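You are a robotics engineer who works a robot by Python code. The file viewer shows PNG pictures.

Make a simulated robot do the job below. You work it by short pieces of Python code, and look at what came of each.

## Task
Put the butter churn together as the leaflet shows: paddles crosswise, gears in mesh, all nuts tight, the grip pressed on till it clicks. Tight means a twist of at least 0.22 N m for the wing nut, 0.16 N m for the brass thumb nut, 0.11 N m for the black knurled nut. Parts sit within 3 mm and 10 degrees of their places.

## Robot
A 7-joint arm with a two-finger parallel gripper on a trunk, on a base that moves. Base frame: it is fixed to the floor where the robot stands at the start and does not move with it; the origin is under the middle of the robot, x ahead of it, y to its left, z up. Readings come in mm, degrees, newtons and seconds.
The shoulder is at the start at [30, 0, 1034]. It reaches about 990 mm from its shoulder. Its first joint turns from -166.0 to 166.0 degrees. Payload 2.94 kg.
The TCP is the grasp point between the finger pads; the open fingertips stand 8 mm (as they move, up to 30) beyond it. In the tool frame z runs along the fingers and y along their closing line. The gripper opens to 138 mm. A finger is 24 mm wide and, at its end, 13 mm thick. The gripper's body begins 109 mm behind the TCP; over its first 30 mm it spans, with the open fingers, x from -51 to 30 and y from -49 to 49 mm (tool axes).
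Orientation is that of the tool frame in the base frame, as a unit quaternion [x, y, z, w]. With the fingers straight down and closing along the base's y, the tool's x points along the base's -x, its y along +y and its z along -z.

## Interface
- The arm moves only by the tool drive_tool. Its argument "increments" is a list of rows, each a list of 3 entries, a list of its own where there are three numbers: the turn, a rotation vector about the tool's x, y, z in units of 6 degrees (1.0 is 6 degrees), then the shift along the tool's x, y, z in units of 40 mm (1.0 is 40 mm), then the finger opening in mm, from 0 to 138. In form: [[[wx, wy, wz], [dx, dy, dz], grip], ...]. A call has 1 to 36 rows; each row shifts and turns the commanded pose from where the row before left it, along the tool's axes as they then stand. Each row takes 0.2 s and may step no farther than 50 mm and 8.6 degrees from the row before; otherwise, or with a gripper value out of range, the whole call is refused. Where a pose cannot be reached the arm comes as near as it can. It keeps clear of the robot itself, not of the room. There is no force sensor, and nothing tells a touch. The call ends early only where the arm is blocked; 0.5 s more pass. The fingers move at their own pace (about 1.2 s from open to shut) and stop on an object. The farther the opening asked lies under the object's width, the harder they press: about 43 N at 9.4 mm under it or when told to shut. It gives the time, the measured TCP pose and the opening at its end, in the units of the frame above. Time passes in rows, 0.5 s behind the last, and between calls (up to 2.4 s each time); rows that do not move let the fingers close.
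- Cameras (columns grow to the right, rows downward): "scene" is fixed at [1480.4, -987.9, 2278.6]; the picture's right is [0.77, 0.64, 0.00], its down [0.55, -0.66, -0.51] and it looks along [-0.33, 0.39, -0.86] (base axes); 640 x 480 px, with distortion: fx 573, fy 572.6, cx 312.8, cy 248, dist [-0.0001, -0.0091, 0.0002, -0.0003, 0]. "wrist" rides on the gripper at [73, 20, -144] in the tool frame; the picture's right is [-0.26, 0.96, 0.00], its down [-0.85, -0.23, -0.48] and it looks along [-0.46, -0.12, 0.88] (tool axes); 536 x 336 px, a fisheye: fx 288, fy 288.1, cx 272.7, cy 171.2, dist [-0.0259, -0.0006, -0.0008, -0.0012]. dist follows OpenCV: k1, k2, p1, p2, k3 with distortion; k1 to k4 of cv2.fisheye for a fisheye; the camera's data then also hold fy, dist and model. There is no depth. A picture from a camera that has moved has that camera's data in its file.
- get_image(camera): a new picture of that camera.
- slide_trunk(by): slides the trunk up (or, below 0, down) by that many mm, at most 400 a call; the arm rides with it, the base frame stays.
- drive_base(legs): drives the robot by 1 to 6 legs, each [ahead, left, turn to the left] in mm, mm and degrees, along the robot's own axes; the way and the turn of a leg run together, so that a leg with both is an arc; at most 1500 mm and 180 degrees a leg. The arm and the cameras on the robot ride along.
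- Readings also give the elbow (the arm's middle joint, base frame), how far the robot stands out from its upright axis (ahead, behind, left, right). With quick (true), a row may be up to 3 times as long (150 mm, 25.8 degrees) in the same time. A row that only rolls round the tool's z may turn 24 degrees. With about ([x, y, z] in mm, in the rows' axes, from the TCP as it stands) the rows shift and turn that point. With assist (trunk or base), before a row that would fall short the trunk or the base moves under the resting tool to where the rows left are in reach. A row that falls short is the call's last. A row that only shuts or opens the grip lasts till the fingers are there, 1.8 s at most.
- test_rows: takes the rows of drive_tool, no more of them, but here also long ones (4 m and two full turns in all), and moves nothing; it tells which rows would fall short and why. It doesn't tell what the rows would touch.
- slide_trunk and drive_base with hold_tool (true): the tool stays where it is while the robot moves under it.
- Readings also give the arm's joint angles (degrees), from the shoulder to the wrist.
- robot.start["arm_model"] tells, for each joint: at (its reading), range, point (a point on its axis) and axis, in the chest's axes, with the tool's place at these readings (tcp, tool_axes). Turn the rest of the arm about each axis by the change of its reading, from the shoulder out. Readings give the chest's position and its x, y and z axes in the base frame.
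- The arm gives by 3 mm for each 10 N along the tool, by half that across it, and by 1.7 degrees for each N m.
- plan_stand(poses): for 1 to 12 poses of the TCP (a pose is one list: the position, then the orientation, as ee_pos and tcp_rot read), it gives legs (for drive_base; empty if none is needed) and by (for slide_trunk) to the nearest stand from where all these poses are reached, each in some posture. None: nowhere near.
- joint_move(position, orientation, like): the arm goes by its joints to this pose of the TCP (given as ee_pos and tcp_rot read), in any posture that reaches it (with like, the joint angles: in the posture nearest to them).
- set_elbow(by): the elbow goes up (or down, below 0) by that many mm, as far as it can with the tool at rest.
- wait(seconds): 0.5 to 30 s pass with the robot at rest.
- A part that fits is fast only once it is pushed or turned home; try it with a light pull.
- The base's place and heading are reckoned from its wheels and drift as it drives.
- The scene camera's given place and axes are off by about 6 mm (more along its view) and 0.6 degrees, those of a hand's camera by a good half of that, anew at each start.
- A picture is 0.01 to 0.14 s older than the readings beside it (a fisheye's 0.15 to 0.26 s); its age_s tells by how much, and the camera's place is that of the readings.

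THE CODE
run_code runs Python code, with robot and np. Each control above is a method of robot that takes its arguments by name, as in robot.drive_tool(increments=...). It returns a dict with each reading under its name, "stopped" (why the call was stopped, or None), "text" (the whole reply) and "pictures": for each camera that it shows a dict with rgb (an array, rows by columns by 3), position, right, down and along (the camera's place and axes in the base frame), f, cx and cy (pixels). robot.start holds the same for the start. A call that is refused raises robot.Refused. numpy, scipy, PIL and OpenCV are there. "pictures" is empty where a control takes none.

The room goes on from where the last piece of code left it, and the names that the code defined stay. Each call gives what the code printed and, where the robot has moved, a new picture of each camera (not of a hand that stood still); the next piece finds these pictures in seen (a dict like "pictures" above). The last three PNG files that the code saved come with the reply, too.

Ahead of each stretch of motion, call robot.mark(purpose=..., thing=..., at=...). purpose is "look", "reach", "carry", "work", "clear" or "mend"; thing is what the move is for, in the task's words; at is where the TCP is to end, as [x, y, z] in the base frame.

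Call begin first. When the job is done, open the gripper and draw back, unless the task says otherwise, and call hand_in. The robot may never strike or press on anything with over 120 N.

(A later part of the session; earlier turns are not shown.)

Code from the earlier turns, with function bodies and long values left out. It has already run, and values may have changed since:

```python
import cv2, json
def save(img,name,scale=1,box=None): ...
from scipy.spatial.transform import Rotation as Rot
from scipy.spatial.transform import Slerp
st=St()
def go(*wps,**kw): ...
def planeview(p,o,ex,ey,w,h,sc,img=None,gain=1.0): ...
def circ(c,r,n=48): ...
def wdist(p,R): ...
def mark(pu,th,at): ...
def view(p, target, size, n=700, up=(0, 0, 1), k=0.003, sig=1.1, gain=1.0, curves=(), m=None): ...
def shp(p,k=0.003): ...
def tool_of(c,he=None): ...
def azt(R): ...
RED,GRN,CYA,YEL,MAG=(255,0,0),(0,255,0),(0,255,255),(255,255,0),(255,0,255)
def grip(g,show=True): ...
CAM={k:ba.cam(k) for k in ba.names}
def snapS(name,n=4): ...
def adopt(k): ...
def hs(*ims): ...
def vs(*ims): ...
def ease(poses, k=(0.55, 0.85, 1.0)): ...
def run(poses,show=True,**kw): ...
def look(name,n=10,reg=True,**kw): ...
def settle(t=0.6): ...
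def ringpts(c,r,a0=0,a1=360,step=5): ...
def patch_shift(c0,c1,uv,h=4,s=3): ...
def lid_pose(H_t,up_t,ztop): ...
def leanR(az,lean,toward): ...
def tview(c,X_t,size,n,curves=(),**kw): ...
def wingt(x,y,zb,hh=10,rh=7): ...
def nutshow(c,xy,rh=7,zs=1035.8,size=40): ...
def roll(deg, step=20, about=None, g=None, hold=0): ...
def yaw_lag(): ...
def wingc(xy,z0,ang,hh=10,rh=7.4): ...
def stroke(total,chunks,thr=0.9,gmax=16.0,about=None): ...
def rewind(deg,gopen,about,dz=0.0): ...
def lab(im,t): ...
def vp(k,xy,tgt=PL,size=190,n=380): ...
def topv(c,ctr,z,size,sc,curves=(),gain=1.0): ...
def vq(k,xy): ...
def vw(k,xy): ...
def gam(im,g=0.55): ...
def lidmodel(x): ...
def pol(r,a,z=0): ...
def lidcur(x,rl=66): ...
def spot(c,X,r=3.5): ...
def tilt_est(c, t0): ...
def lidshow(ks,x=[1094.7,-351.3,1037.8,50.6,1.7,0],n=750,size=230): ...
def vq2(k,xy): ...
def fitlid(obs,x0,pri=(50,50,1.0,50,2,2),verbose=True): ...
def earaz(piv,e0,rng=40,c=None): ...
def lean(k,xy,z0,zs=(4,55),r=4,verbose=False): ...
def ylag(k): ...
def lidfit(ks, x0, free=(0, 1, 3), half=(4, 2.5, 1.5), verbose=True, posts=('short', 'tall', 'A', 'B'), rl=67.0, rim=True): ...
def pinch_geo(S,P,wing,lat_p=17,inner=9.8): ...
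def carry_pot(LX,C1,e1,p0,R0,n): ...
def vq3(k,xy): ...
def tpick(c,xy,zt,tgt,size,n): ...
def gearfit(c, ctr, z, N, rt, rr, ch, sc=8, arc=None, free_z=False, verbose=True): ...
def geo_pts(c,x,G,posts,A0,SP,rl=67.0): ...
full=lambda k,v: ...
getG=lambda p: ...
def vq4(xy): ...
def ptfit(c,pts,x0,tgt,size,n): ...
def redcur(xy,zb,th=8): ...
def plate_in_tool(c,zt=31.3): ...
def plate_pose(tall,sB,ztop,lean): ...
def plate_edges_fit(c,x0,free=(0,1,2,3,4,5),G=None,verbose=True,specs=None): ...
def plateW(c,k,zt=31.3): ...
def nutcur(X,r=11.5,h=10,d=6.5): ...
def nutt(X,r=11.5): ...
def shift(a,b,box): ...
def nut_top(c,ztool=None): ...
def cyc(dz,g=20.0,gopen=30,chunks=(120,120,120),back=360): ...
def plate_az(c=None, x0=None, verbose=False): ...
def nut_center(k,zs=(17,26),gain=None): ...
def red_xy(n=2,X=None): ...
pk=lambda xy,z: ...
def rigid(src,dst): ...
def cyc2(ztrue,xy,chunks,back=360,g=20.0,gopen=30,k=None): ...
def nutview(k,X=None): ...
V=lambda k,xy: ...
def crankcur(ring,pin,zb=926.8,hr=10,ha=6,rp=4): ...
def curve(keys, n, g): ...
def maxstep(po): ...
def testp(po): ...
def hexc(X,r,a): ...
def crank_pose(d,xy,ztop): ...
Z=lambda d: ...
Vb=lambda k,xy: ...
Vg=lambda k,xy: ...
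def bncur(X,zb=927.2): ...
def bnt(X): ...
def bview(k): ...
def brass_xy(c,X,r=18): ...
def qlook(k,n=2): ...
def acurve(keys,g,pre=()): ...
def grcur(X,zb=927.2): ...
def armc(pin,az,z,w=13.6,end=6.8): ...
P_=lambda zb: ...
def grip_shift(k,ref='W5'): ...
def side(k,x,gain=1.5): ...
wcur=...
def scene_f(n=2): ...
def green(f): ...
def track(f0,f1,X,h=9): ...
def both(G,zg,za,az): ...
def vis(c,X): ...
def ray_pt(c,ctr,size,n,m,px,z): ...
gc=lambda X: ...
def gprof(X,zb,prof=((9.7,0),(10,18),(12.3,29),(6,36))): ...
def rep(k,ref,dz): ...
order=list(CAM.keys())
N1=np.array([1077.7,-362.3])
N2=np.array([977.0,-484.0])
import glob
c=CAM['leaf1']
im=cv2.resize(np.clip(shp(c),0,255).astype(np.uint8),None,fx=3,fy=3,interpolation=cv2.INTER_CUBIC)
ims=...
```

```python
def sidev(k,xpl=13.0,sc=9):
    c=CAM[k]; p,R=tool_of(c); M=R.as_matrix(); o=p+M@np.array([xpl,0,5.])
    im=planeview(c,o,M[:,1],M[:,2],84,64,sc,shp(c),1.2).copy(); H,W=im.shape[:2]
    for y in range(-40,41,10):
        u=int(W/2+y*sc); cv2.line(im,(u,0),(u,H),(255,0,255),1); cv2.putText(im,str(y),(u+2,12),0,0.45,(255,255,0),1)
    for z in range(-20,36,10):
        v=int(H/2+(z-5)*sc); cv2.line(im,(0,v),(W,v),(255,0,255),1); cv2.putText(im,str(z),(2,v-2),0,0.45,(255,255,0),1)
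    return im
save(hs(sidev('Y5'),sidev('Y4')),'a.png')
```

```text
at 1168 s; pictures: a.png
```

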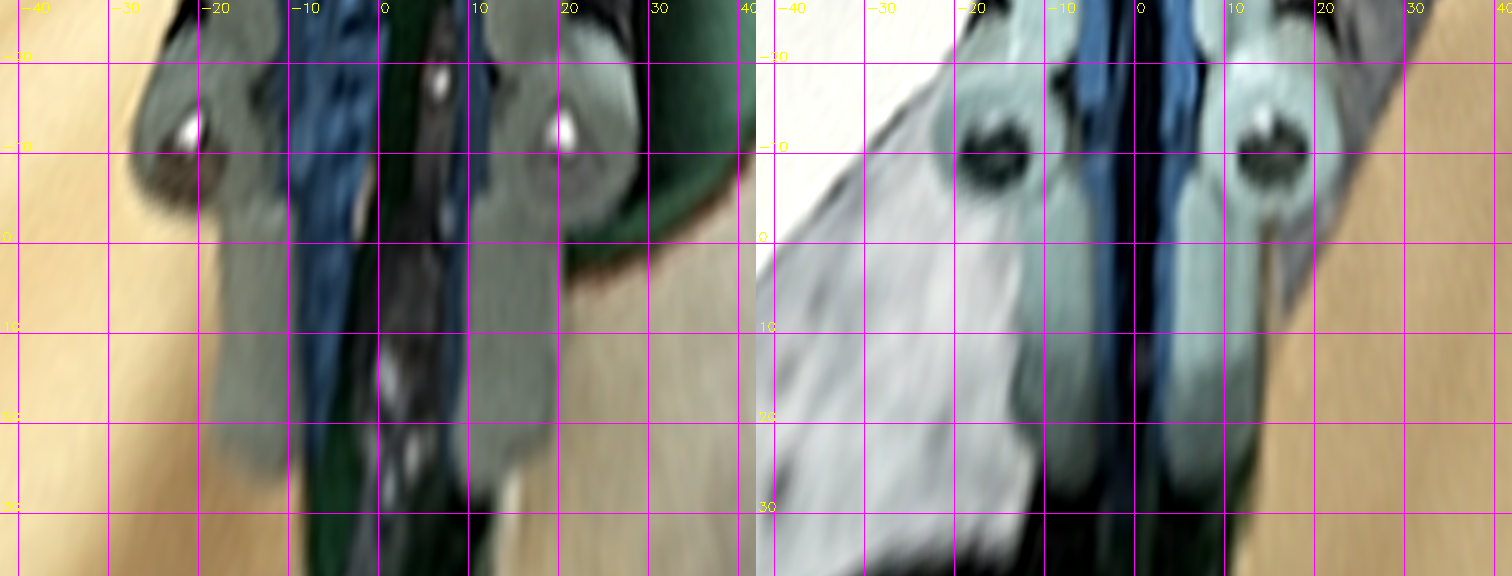

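```python
adopt('Z12'); p0=st.p.copy(); a0=azt(st.R)[0]
N1=np.array([1079.8,-358.7]); N2=np.array([977.6,-481.9])
Rn1=leanR(123.5,2.6,223); 
def tcp_for(X,R,d=25): return np.array(X,float)-d*R.as_matrix()[:,2]
Ph=tcp_for([*N1,1069],Rn1); print(Ph,wdist(Ph,Rn1),wdist(tcp_for([*N1,1052],Rn1),Rn1))
keys=[(0,list(p0),a0,0,223),(0.22,[p0[0]+0.5,p0[1]+0.3,1173],a0,0,223),(0.48,[1028,-385,1178],136,1.5,223),(0.74,[1066,-367,1146],127,3.2,223),(1,list(Ph),123.5,2.6,223)]
po=ease(curve(keys,12,42)); n=len(po)
po=[(p,R,42-(42-13)*np.clip((i-4)/5,0,1)) for i,(p,R,g) in enumerate(po)]
for p,R,g in po: print(np.round(p,1),np.round(azt(R),1),round(g),round(wdist(p,R)))
if testp(po):
    mark('mend','far wing nut',Ph)
    run(po); settle(0.6); look('Z13',8); c=CAM['Z13']
    save(hs(view(c,[*N1,1052],80,700,gain=1.1,curves=wcur(N1,123.5)),topv(c,N1,1057,70,10,gain=1.1,curves=wcur(N1,123.5)[2:])),'a.png')
```

```text
[1080.63 -357.93 1093.97] 728.6899718126201 725.7821093183067
[ 994.8 -401.5 1160.1] [141.8  -0.    0. ] 42 644
[ 995.1 -401.4 1169.8] [141.8  -0.    0. ] 42 647
[ 996.2 -400.8 1174. ] [141.6   0.    0. ] 42 650
[1004.9 -396.4 1176.2] [140.2   0.    0.4] 42 661
[1018.3 -389.8 1177.6] [137.8   0.1   1. ] 42 678
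[1030.8 -383.6 1177.7] [135.4   0.1   1.6] 36 693
[1044.3 -377.4 1170.6] [132.3  -0.    2.3] 30 707
[1057.6 -371.3 1158. ] [129.1  -0.2   3. ] 25 720
[1066.8 -366.5 1144.5] [126.8  -0.4   3.2] 19 727
[1073.2 -362.9 1130. ] [125.3  -0.4   3.1] 13 730
[1078.1 -360.  1113. ] [124.1  -0.5   3. ] 13 731
[1079.5 -358.8 1102.5] [123.8  -0.4   2.8] 13 730
[1080.3 -358.2 1096.8] [123.6  -0.4   2.6] 13 729
[1080.6 -357.9 1094. ] [123.5  -0.4   2.6] 13 729
would fall short: row 8, 9, 10 (row 8: the arm is stretched; short by 6.0 mm and 1.0 degrees; no clear posture reaches the last pose from here; it does with the base 100.0 mm ahead and 0.0 to the left; it does with the tool turned by [8.0, -12.0, 0.0] degrees about the base axes; with assist the robot looks for a place from which the rows are in reach)
at 1168 s; pictures: scene, wrist
```

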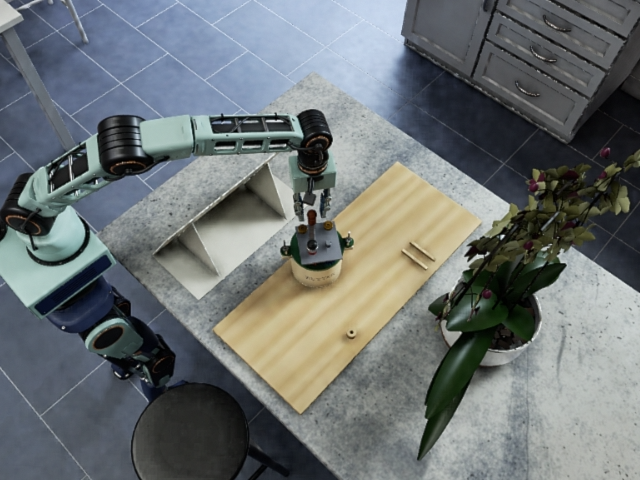

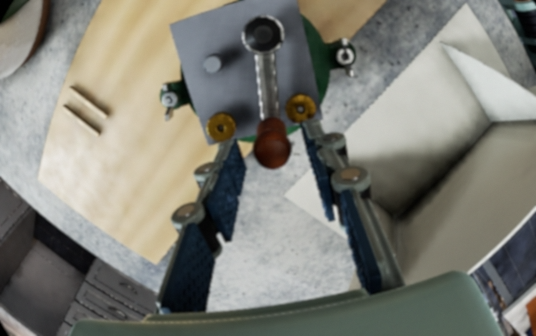

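```python
Rn1=leanR(123.5,2.8,43)
Ph=tcp_for([*N1,1069],Rn1); print(Ph,wdist(Ph,Rn1),wdist(tcp_for([*N1,1052],Rn1),Rn1))
keys=[(0,list(p0),a0,0,43),(0.22,[p0[0]+0.5,p0[1]+0.3,1173],a0,0,43),(0.48,[1028,-385,1178],136,1.5,43),(0.74,[1066,-367,1146],127,3.2,43),(1,list(Ph),123.5,2.8,43)]
po=ease(curve(keys,12,42)); n=len(po)
po=[(p,R,42-(42-13)*np.clip((i-4)/5,0,1)) for i,(p,R,g) in enumerate(po)]
print([round(wdist(p,R)) for p,R,g in po])
if testp(po):
    mark('mend','far wing nut',Ph)
    run(po); settle(0.6); look('Z13',8); c=CAM['Z13']
    save(hs(view(c,[*N1,1052],80,700,gain=1.1,curves=wcur(N1,123.5)),topv(c,N1,1057,70,10,gain=1.1,curves=wcur(N1,123.5)[2:])),'a.png')
```

```text
[1078.91 -359.53 1093.97] 701.1875619042963 698.1663502306722
[644, 647, 650, 657, 668, 678, 686, 693, 697, 700, 702, 701, 701, 701]
every row is in reach
t 1171.6 pos [1078.2 -360.5 1093.1] err [-0.7 -0.9 -0.9] rot err [ 0.18 -0.12  0.05] gap 13.2 J [48.9, 62.9, 21.3, 34.9, -19.2, 81.2, -74.5] stop None
Z13 n 1020 med px 0.22 tool [1077.33 -360.96 1093.91] [123.4    0.57  -2.86] d [ 0.03  0.05 -0.2   0.03  0.32  1.06] sd [0.03 0.02 0.02 0.21 0.12 0.14] vs cmd 
   true - cmd [-1.58 -1.42 -0.06] [ 0.14 -0.03 -0.08]
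at 1172 s; pictures: scene, wrist, a.png
```

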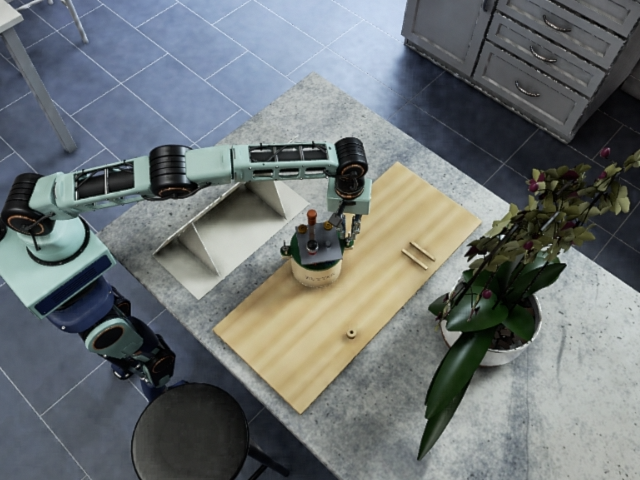

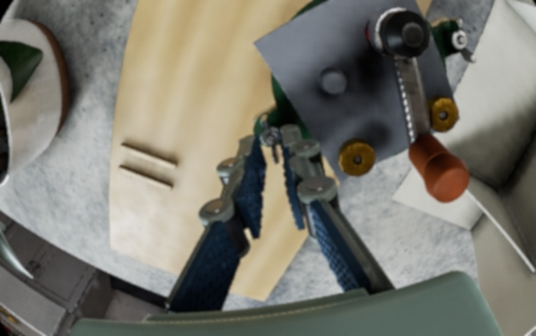

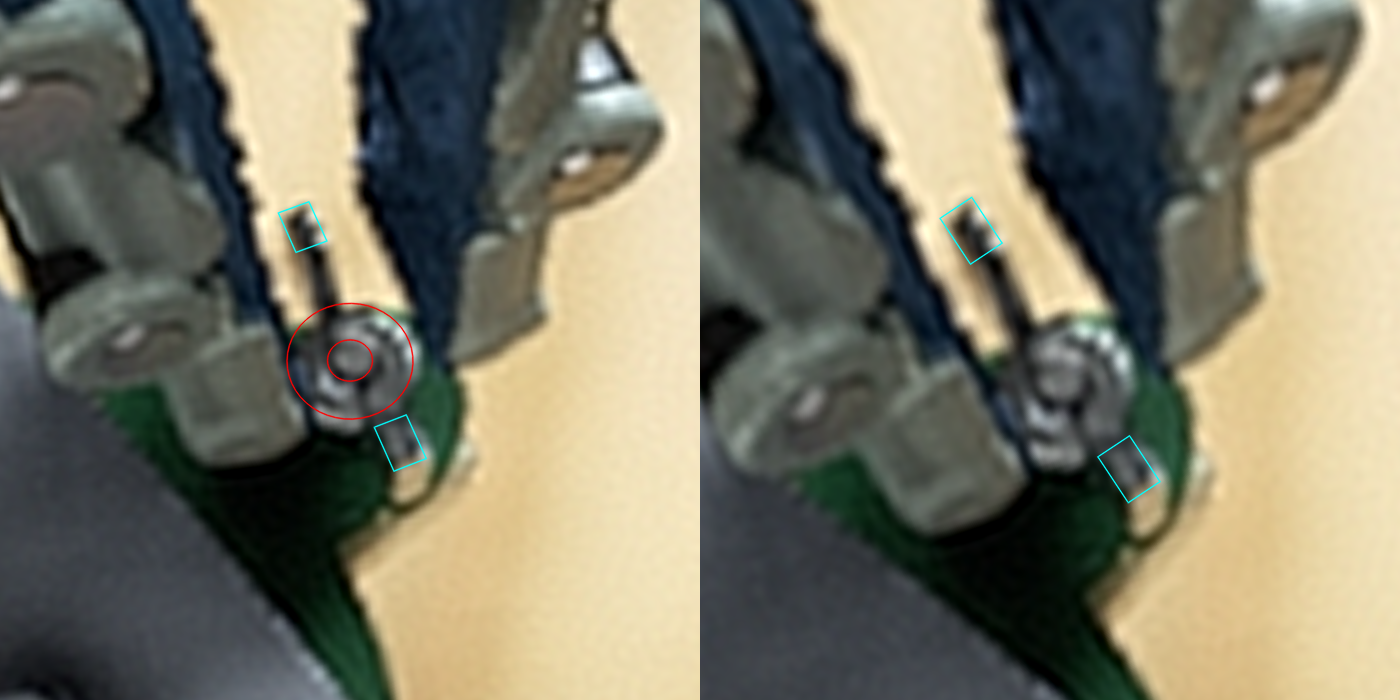

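```python
adopt('Z13')
Pg=tcp_for([*N1,1052.0],Rn1)
mark('mend','far wing nut',Pg)
go(dict(p=Pg,R=Rn1,v=8),show=False); settle(0.5); look('Z14',6)
lag4=lambda n=3: np.mean([np.mean(yaw_lag()) for _ in range(n)])
base=lag4(4); print('base',base)
grip(0,show=False); print('gap',st.gap,'lag',lag4()-base)
f0=scene_f(3); E2=np.r_[N2,1050]; tw=0
def twist(d):
    Z=Rot.from_euler('z',-d,degrees=True); o=np.r_[N1,0]; run([(o+Z.apply(st.p-o),Z*st.R,0)],False)
for k in range(10):
    twist(3 if k<2 else 5); tw+=3 if k<2 else 5
    lg=lag4()-base; mv=track(f0,scene_f(3),E2)
    print(tw,'lag',round(lg,2),'near ear',np.round(mv,1),'gap',st.gap)
    if lg>0.72 or np.linalg.norm(mv)>2.5: break
```

```text
Z14 n 912 med px 0.22 tool [1080.05 -359.31 1077.26] [123.4    0.54  -2.85] d [-0.01  0.14 -0.23  1.03 -0.65  1.82] sd [0.03 0.02 0.02 0.23 0.12 0.14] vs cmd 
   true - cmd [1.14 0.22 0.29] [ 0.11 -0.03 -0.09]
base 0.09182899574903963
gap 4.3 lag 0.5645494972213843
3 lag 1.29 near ear [-2.1  2.7] gap 4.3
at 1175 s; pictures: scene, wrist
```

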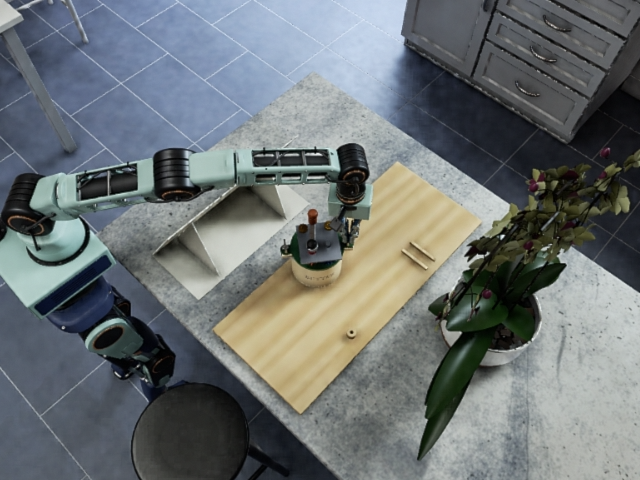

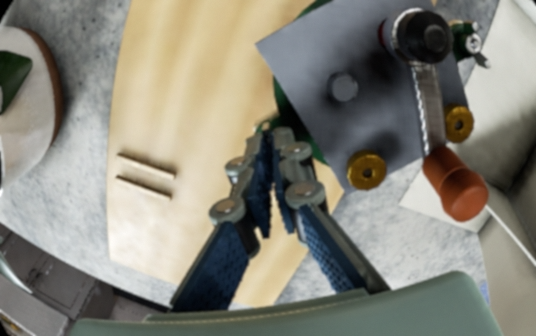

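```python
settle(0.5); look('Z15',6)
mark('clear','far wing nut',st.p)
grip(13,show=False); settle(0.6); look('Z16',8)
a1=azt(tool_of(CAM['Z15'])[1])[0]; a2=azt(tool_of(CAM['Z16'])[1])[0]; print('spring-back',a1-a2,'->',(a1-a2)/1.7,'Nm')
c=CAM['Z16']; sc=5; ctr=[1030,-422]; size=220
im=topv(c,ctr,1070.4,size,sc,gain=1.3); save(im,'a.png')
ims=[lab(topv(CAM[k],N2,1057,56,9,gain=1.2),k) for k in ('Z12','Z13','Z16')]; save(hs(*ims),'b.png')
```

```text
Z15 n 952 med px 0.20 tool [1080.87 -360.43 1076.91] [121.66   0.42  -2.68] d [-0.04  0.05 -0.17  1.03 -1.72  1.64] sd [0.03 0.02 0.02 0.21 0.11 0.13] vs cmd 
   true - cmd [ 2.   -0.94 -0.06] [-0.08  0.05  1.17]
Z16 n 971 med px 0.21 tool [1080.81 -358.77 1076.97] [120.6    0.44  -2.69] d [ 0.06  0.19 -0.36  0.37 -0.51  1.24] sd [0.03 0.02 0.02 0.21 0.11 0.13] vs cmd 
   true - cmd [ 1.95  0.72 -0.  ] [-0.06  0.05  0.11]
spring-back 1.0600000000000023 -> 0.6235294117647072 Nm
at 1177 s; pictures: scene, wrist, a.png, b.png
```

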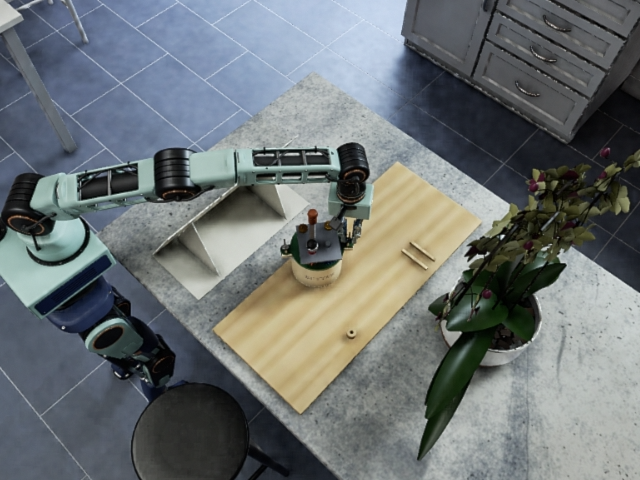

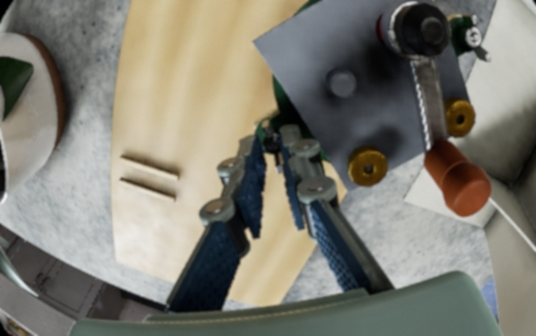

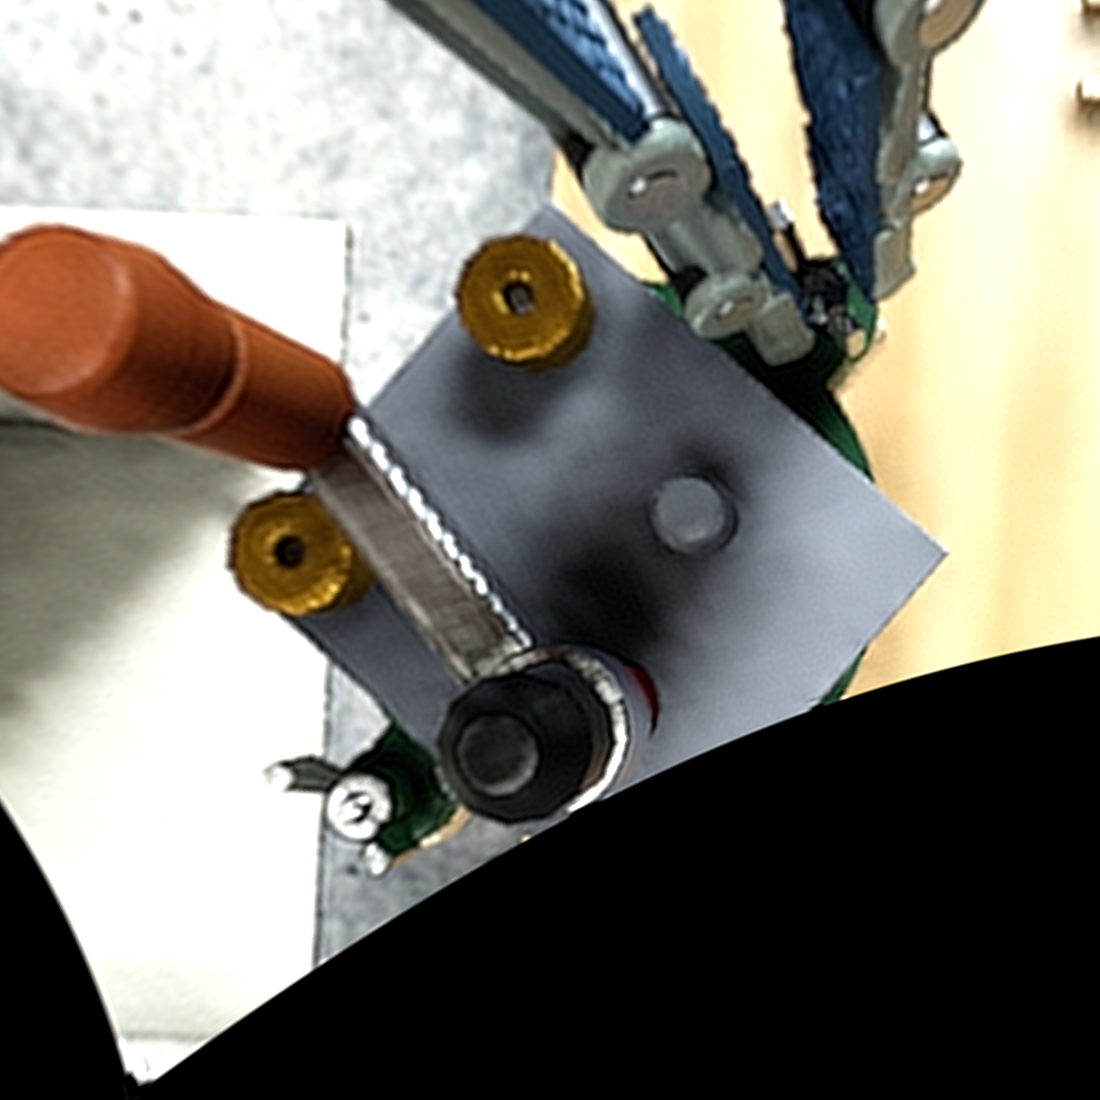

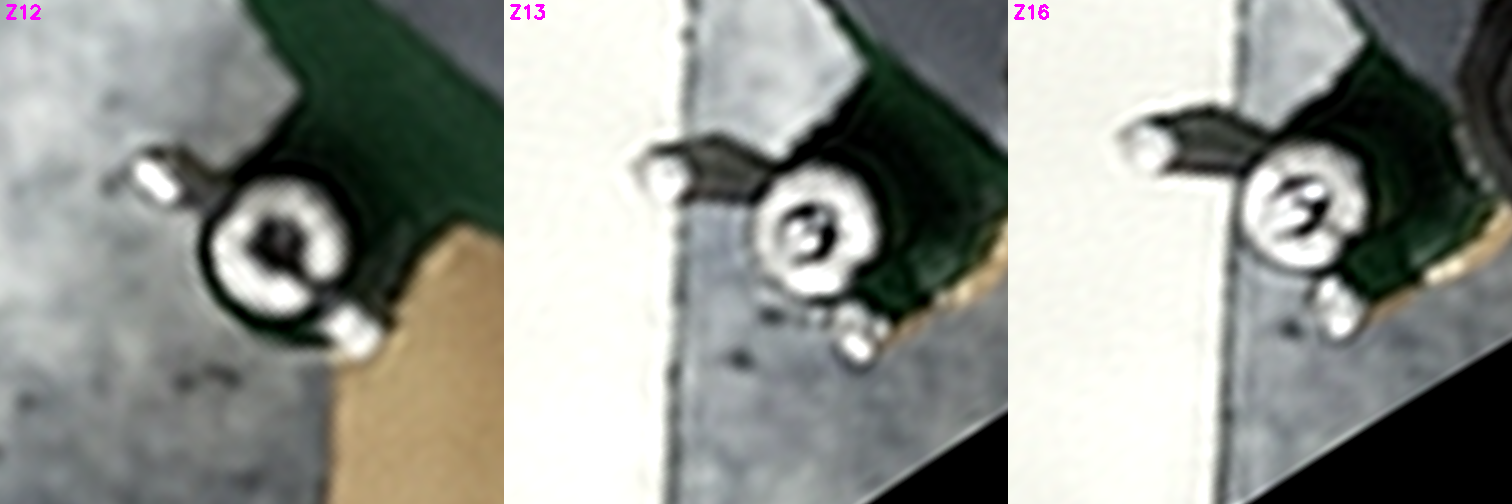

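```python
adopt('Z16'); p0=st.p.copy(); R0=st.R
C0=np.array([1028.1,-419.0]); e0=48.8
PP=np.r_[C0+pol(2,e0)[:2],1062.6]          # finger tip centre when shut on the plate
Rp=leanR(e0+90,11,e0-90); Pp=PP-21.4*Rp.as_matrix()[:,2]; Ph=Pp-26*Rp.as_matrix()[:,2]
LXn=[C0[0],C0[1],1036,e0]; C1=[1126,-381]; e1=86.0
cp=carry_pot(LXn,C1,e1,Pp,Rp,14); print('pinch',Pp,'end',cp[-1][0],[round(wdist(p,R)) for p,R,g in cp])
from scipy.interpolate import PchipInterpolator as PCH
ks=np.array([0,0.22,0.48,0.74,1]); kp=np.array([p0,[1077,-362,1120],[1056,-384,1166],[1022,-409,1160],Ph])
sl=Slerp([0,0.15,0.8,1],Rot.concatenate([R0,R0,Rp,Rp])); ip=PCH(ks,kp)
po=ease([(ip(s),sl(s),13+(114-13)*np.clip((s-0.15)/0.5,0,1)) for s in np.linspace(0,1,15)[1:]])
for p,R,g in po: print(np.round(p,1),np.round(azt(R),1),round(g),round(wdist(p,R)))
print(testp(po+[(Pp,Rp,114)]+[(p+[0,0,2],R,0) for p,R,g in cp]))
```

```text
pinch [1026.35 -414.81 1083.61] end [1122.07 -378.72 1083.61] [635, 637, 641, 645, 651, 657, 663, 670, 676, 682, 687, 691, 694, 695]
[1080.3 -359.2 1091.4] [120.6   0.4  -2.7] 13 703
[1079.  -360.3 1105.4] [120.6   0.4  -2.7] 13 704
[1077.2 -361.9 1118.9] [122.4  -0.7  -2.6] 26 706
[1073.9 -365.3 1134.2] [124.4  -2.   -2.4] 40 706
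[1068.2 -371.6 1150.6] [126.5  -3.3  -2.2] 55 704
[1061.2 -379.  1162.8] [128.5  -4.6  -2. ] 69 698
[1053.7 -385.9 1166. ] [130.5  -5.8  -1.7] 84 690
[1042.5 -394.2 1165.2] [132.5  -7.1  -1.4] 98 678
[1030.4 -402.5 1163.5] [134.5  -8.3  -1. ] 113 664
[1022.7 -408.2 1161. ] [136.4  -9.6  -0.6] 114 655
[1022.  -409.8 1156.4] [138.4 -10.8  -0.1] 114 652
[1022.1 -410.7 1145. ] [138.8 -11.    0. ] 114 648
[1022.2 -411.3 1128.5] [138.8 -11.    0. ] 114 644
[1022.4 -411.4 1117.9] [138.8 -11.    0. ] 114 641
[1022.6 -411.5 1112. ] [138.8 -11.    0. ] 114 640
[1022.6 -411.5 1109.1] [138.8 -11.    0. ] 114 639
every row is in reach
True
at 1177 s; pictures: scene, wrist
```

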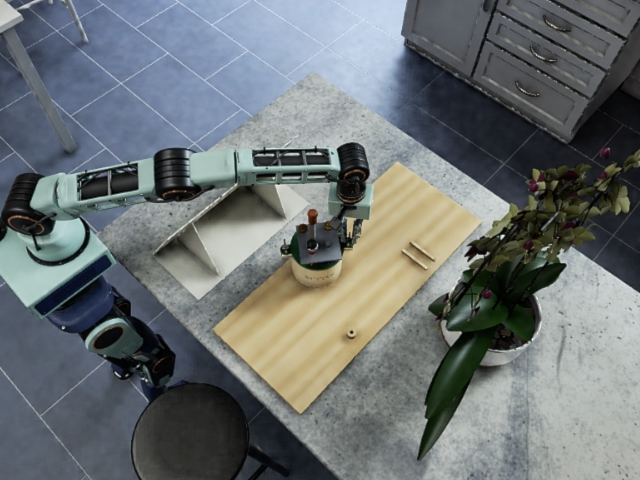

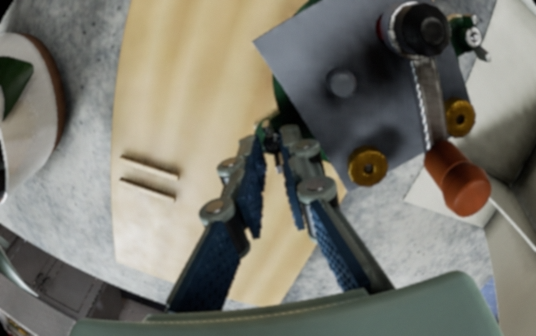

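```python
mark('reach','butter churn',Pp)
run(po); settle(0.6); look('Z17',8); c=CAM['Z17']
p,R=tool_of(c); M=R.as_matrix()
tips=[(np.array([PP+pol(s*57,e0)+pol(a,e0+90)+[0,0,7.8] for a in(-12,12)]),YEL) for s in(1,-1)]
edges=[(np.array([PP+pol(s*48.9,e0)+pol(a,e0+90)+[0,0,7.8] for a in(-60,45)]),CYA) for s in(1,-1)]
save(topv(c,[1030,-420],1070.4,220,5,gain=1.3,curves=tips+edges),'a.png')
```

```text
t 1180.5 pos [1023.4 -409.3 1107.8] err [ 0.8  2.3 -1.3] rot err [ 0.09 -0.31 -0.03] gap 114.9 J [48.8, 46.9, 21.1, 64.3, -27.7, 73.1, -78.1] stop None
Z17 n 841 med px 0.21 tool [1021.52 -410.   1108.92] [138.52 -11.22  -0.24] d [-0.02  0.07 -0.28 -0.21 -0.21  1.  ] sd [0.02 0.03 0.01 0.18 0.13 0.13] vs cmd 
   true - cmd [-1.09  1.53 -0.21] [ 0.03 -0.32 -0.28]
at 1181 s; pictures: scene, wrist, a.png
```

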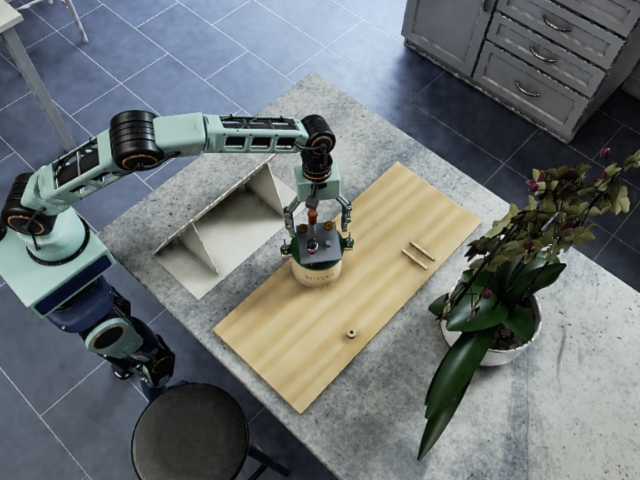

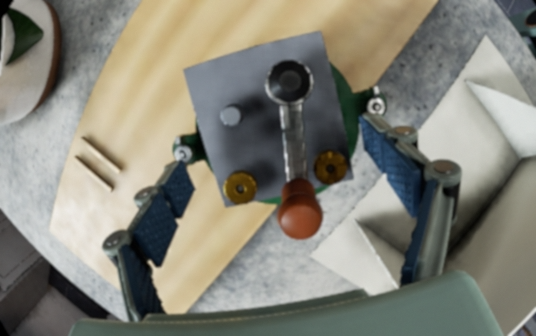

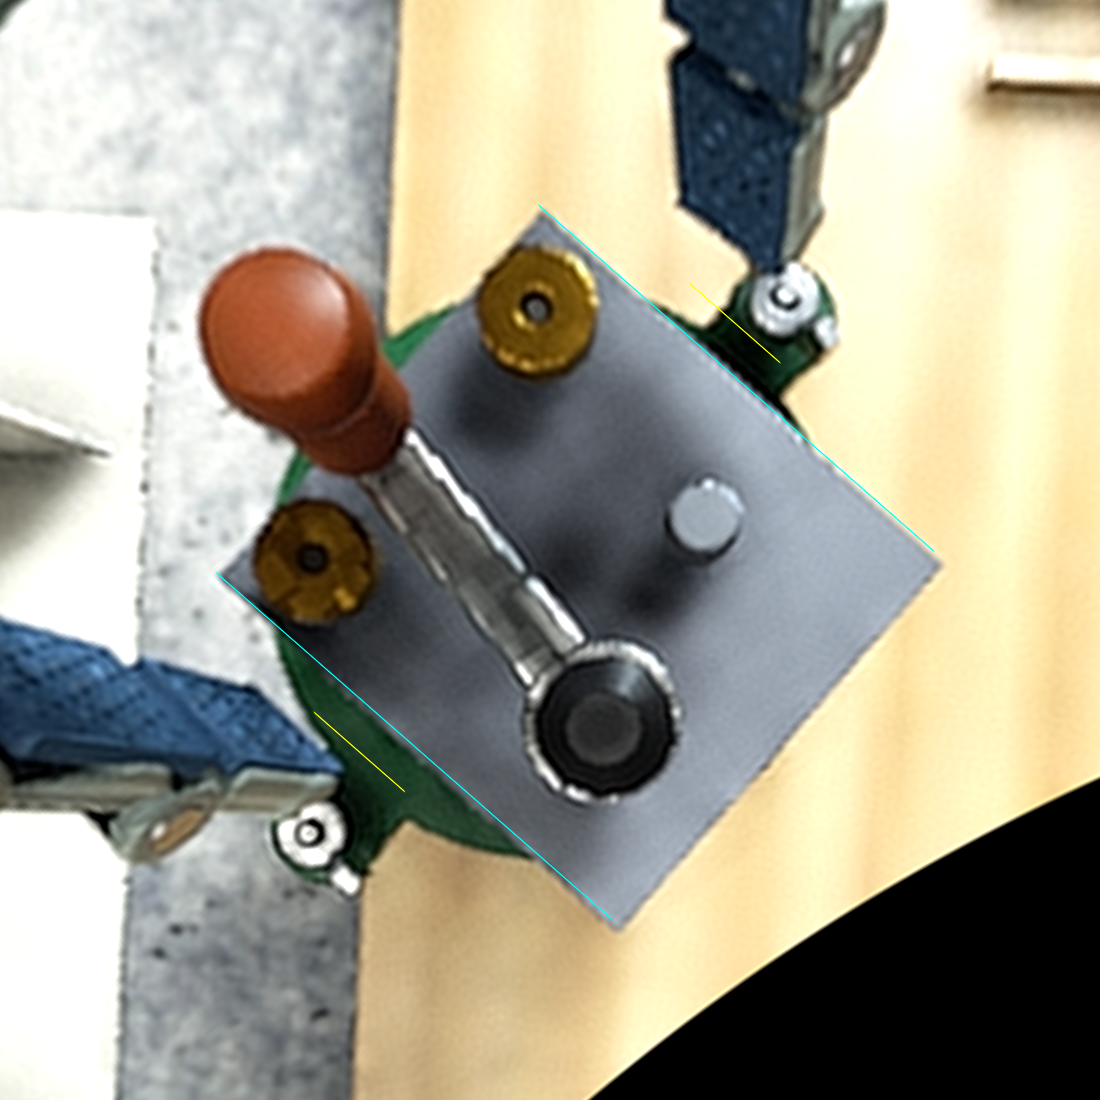

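```python
adopt('Z17')
mark('reach','butter churn',Pp)
go(dict(p=Pp,R=Rp,g=110,v=10),show=False); grip(88,show=False); settle(0.5); look('Z18',6); print('gap',st.gap)
c=CAM['Z18']; save(topv(c,[1030,-420],1070.4,220,4,gain=1.3,curves=edges),'a.png')
```

```text
Z18 n 658 med px 0.21 tool [1026.67 -415.59 1084.16] [139.05 -11.17   0.24] d [-0.11 -0.02 -0.31  0.27 -0.16  0.47] sd [0.02 0.03 0.01 0.19 0.13 0.14] vs cmd 
   true - cmd [ 0.32 -0.79  0.56] [-0.29  0.02  0.25]
gap 99.7
at 1183 s; pictures: scene, wrist, a.png
```

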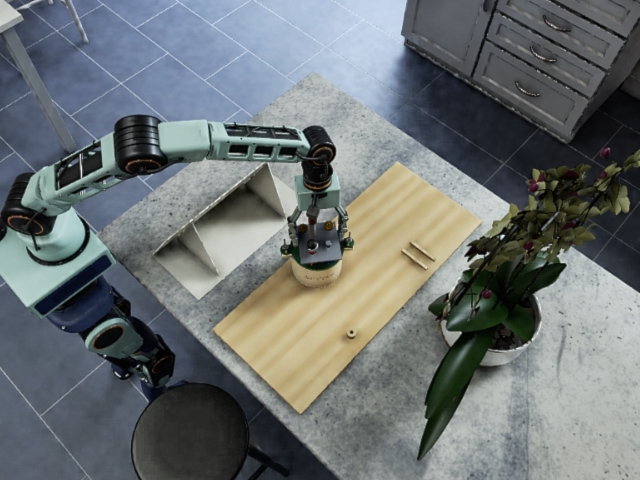

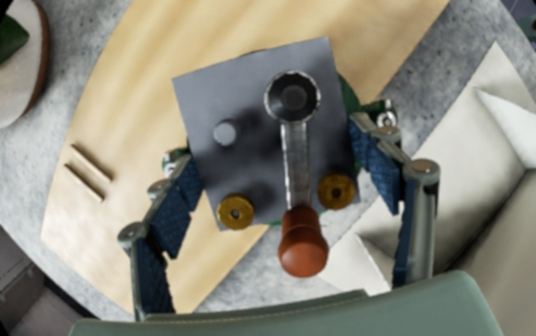

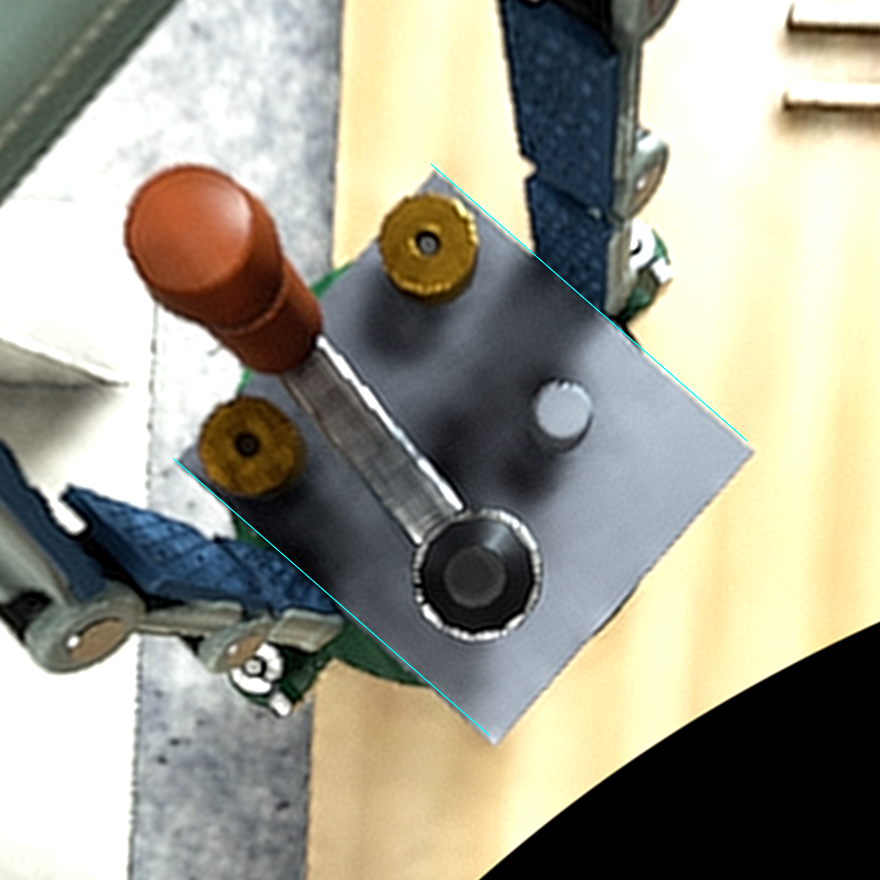

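```python
C1=[1131,-377]; e1=87.0
cp=carry_pot(LXn,C1,e1,Pp,Rp,18); n=len(cp)
cp=[(p+[0,0,1.6*min(1,(i+1)/2,(n-1-i)/2)],R,88) for i,(p,R,g) in enumerate(cp)]
print([round(wdist(p,R)) for p,R,g in cp][-3:],maxstep(cp))
if testp(cp):
    mark('carry','butter churn',cp[-1][0])
    run(cp); settle(0.6); look('Z19',6); print('gap',st.gap)
    c=CAM['Z19']; save(topv(c,C1,1070.4,220,4,gain=1.3),'a.png')
```

```text
[699, 701, 702] (np.float64(9.0), np.float64(3.17))
every row is in reach
t 1187.3 pos [1127.5 -375.6 1084.3] err [ 0.4 -0.8  0.7] rot err [-0.19  0.1   0.12] gap 99.7 J [50.5, 65.7, 26.5, 32.9, -33.0, 78.0, -126.3] stop None
Z19 n 925 med px 0.21 tool [1125.67 -377.47 1084.39] [176.92 -11.02   0.25] d [-0.13 -0.01 -0.32  0.25 -2.79  0.72] sd [0.02 0.02 0.02 0.18 0.11 0.11] vs cmd 
   true - cmd [-1.36 -2.69  0.79] [-0.25 -0.01 -0.08]
gap 99.7
at 1188 s; pictures: scene, wrist, a.png
```

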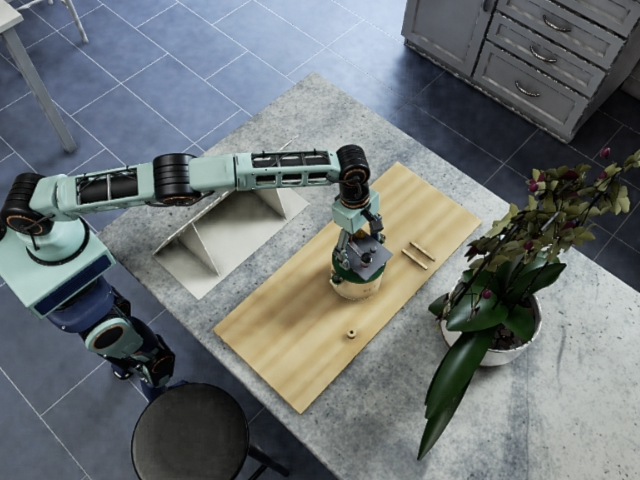

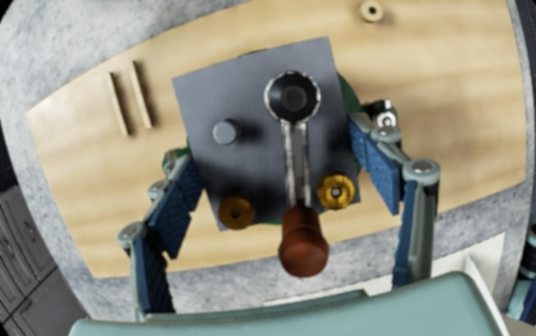

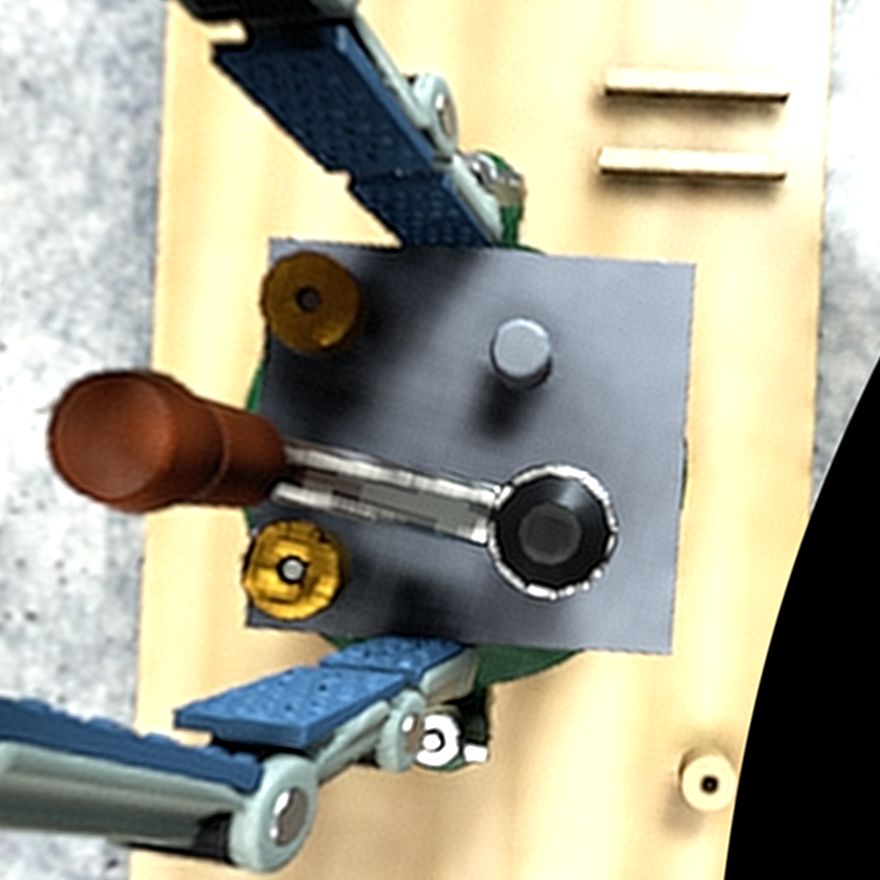

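```python
p0=st.p.copy(); R0=st.R; zh=R0.as_matrix()[:,2]
Pe=np.array([1035,-395,1210.]); Re=leanR(170,20,0)
ks=np.array([0,0.25,0.55,1]); kp=np.array([p0,p0-32*zh,[1100,-379,1162],Pe])
sl=Slerp([0,0.25,1],Rot.concatenate([R0,R0,Re])); ip=PCH(ks,kp)
po=ease([(ip(s),sl(s),116) for s in np.linspace(0,1,11)[1:]])
print([(tuple(np.round(p).astype(int).tolist()),round(wdist(p,R))) for p,R,g in po])
if testp(po):
    mark('clear','butter churn',Pe)
    run([(p0,R0,116)]+po); settle(1.0); look('Z20',10); c=CAM['Z20']; snapS('SZ20')
    save(hs(topv(c,[1130,-379],1057,230,3.6,gain=1.2),view(CAM['SZ20'],[1130,-379,1030],300,828,gain=1.2)),'a.png')
```

```text
[((1126, -375, 1095), 702), ((1123, -374, 1108), 703), ((1119, -375, 1122), 701), ((1113, -376, 1139), 695), ((1104, -378, 1155), 687), ((1095, -380, 1168), 679), ((1083, -383, 1180), 668), ((1069, -386, 1192), 656), ((1053, -390, 1202), 642), ((1043, -393, 1206), 634), ((1038, -394, 1209), 629), ((1035, -395, 1210), 627)]
every row is in reach
t 1191.4 pos [1036.3 -395.8 1208. ] err [ 1.3 -0.8 -2. ] rot err [0.12 0.33 0.61] gap 116.1 J [52.4, 37.1, 27.7, 68.2, -34.6, 69.1, -105.8] stop None
Z20 n 1328 med px 0.17 tool [1035.29 -396.45 1207.64] [170.85 -19.38  -3.28] d [-0.09 -0.05 -0.39  0.46 -1.09  0.08] sd [0.03 0.02 0.01 0.19 0.16 0.16] vs cmd 
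   true - cmd [ 0.29 -1.45 -2.36] [-0.06  0.39  0.28]
at 1192 s; pictures: scene, wrist, a.png
```

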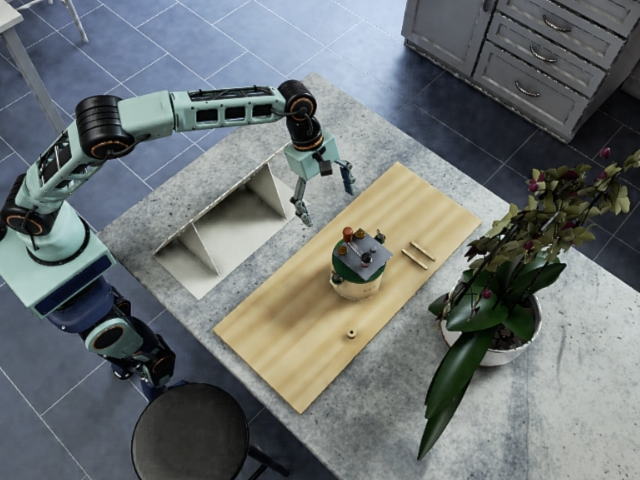

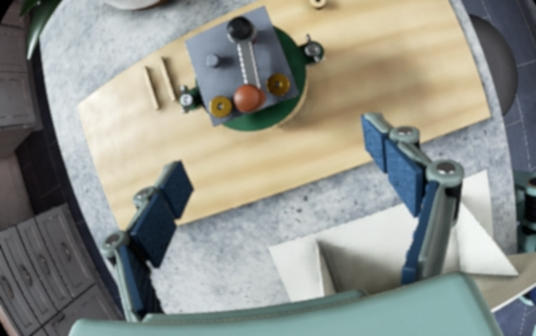

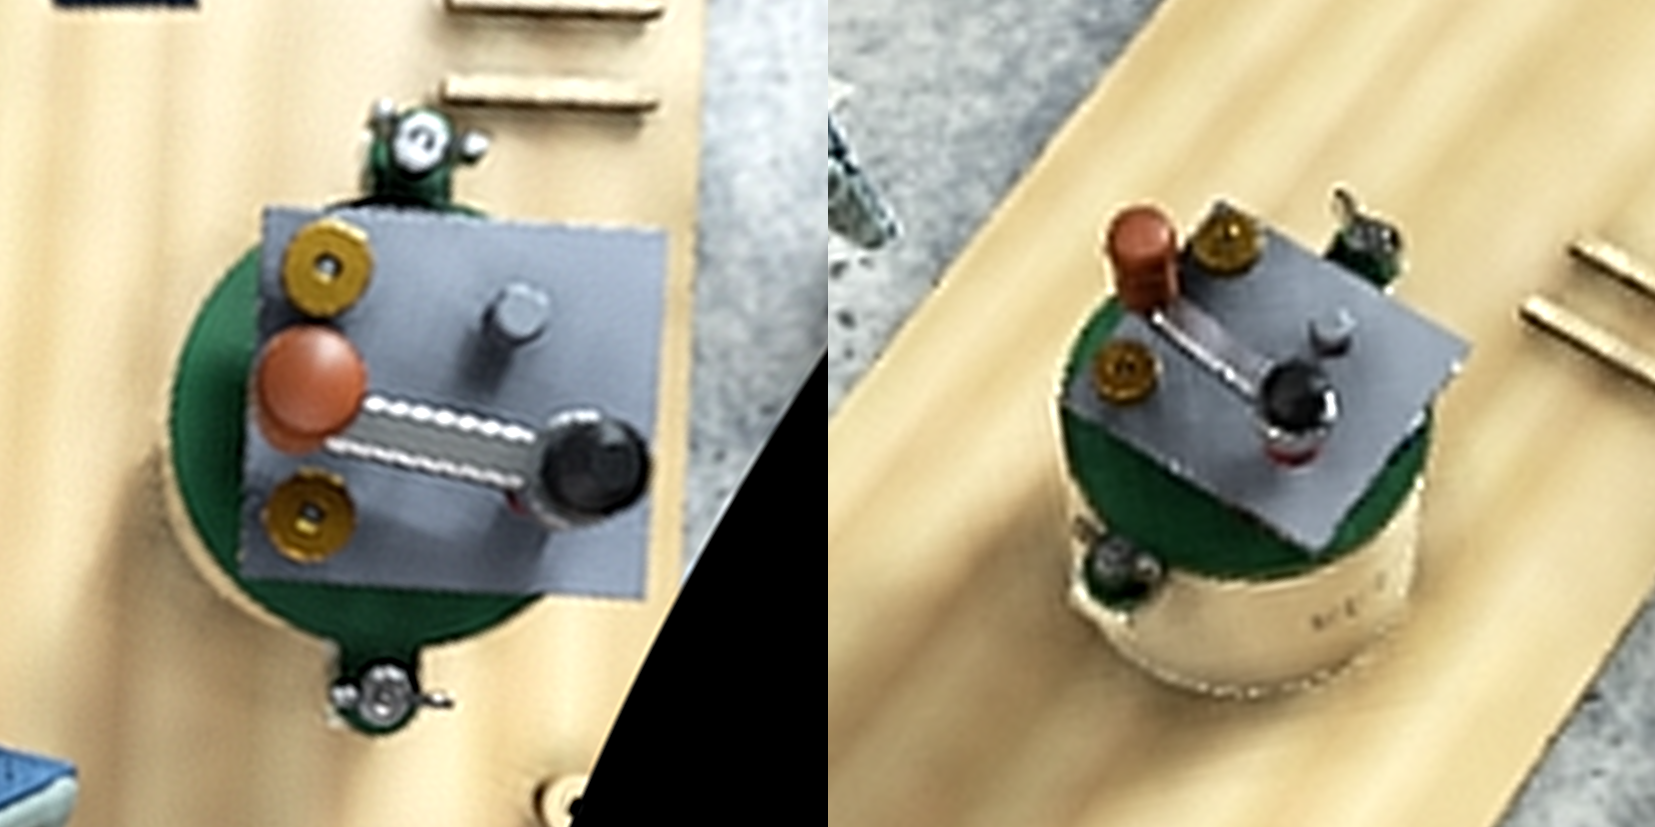

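```python
settle(20); look('Z21',10)
save(hs(*[lab(topv(CAM[k],[1130,-379],1057,230,3.4,gain=1.2),k) for k in ('Z20','Z21')]),'a.png')
# nut outlines at several times, turned into the plate's frame
def nutpair(k,A,B):
    a=np.array(brass_xy(CAM[k],np.array([*A,1081.])))[:2]; b=np.array(brass_xy(CAM[k],np.array([*B,1081.])))[:2]; return a,b
for k,A,B in (('V3',[1043,-392],[1035,-456]),('V8',[1043,-392],[1035,-456]),('Y8',[1025,-378],[989,-430]),('Z5',[1027,-377],[987,-426]),('Z17',[1028,-376],[986,-424]),('Z19',[1102,-345],[1098,-409])):
    try: print(k,nutpair(k,A,B))
    except Exception as ex: print(k,ex)
```

```text
Z21 n 1332 med px 0.17 tool [1035.3  -396.43 1207.68] [170.85 -19.38  -3.28] d [-0.09 -0.05 -0.39  0.46 -1.18  0.12] sd [0.03 0.02 0.01 0.19 0.16 0.17] vs cmd 
   true - cmd [ 0.3  -1.43 -2.32] [-0.06  0.39  0.28]
V3 (array([1042.28, -396.17]), array([1034.07, -463.81]))
V8 (array([1042.77, -396.04]), array([1040.73, -465.86]))
Y8 (array([1025.82, -381.54]), array([ 988.6 , -431.34]))
Z5 (array([1027.92, -378.94]), array([ 986.28, -426.86]))
Z17 (array([1027.94, -377.24]), array([ 986.17, -424.15]))
Z19 (array([1103.34, -346.49]), array([1099.06, -408.87]))
at 1212 s; pictures: scene, wrist, a.png
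```

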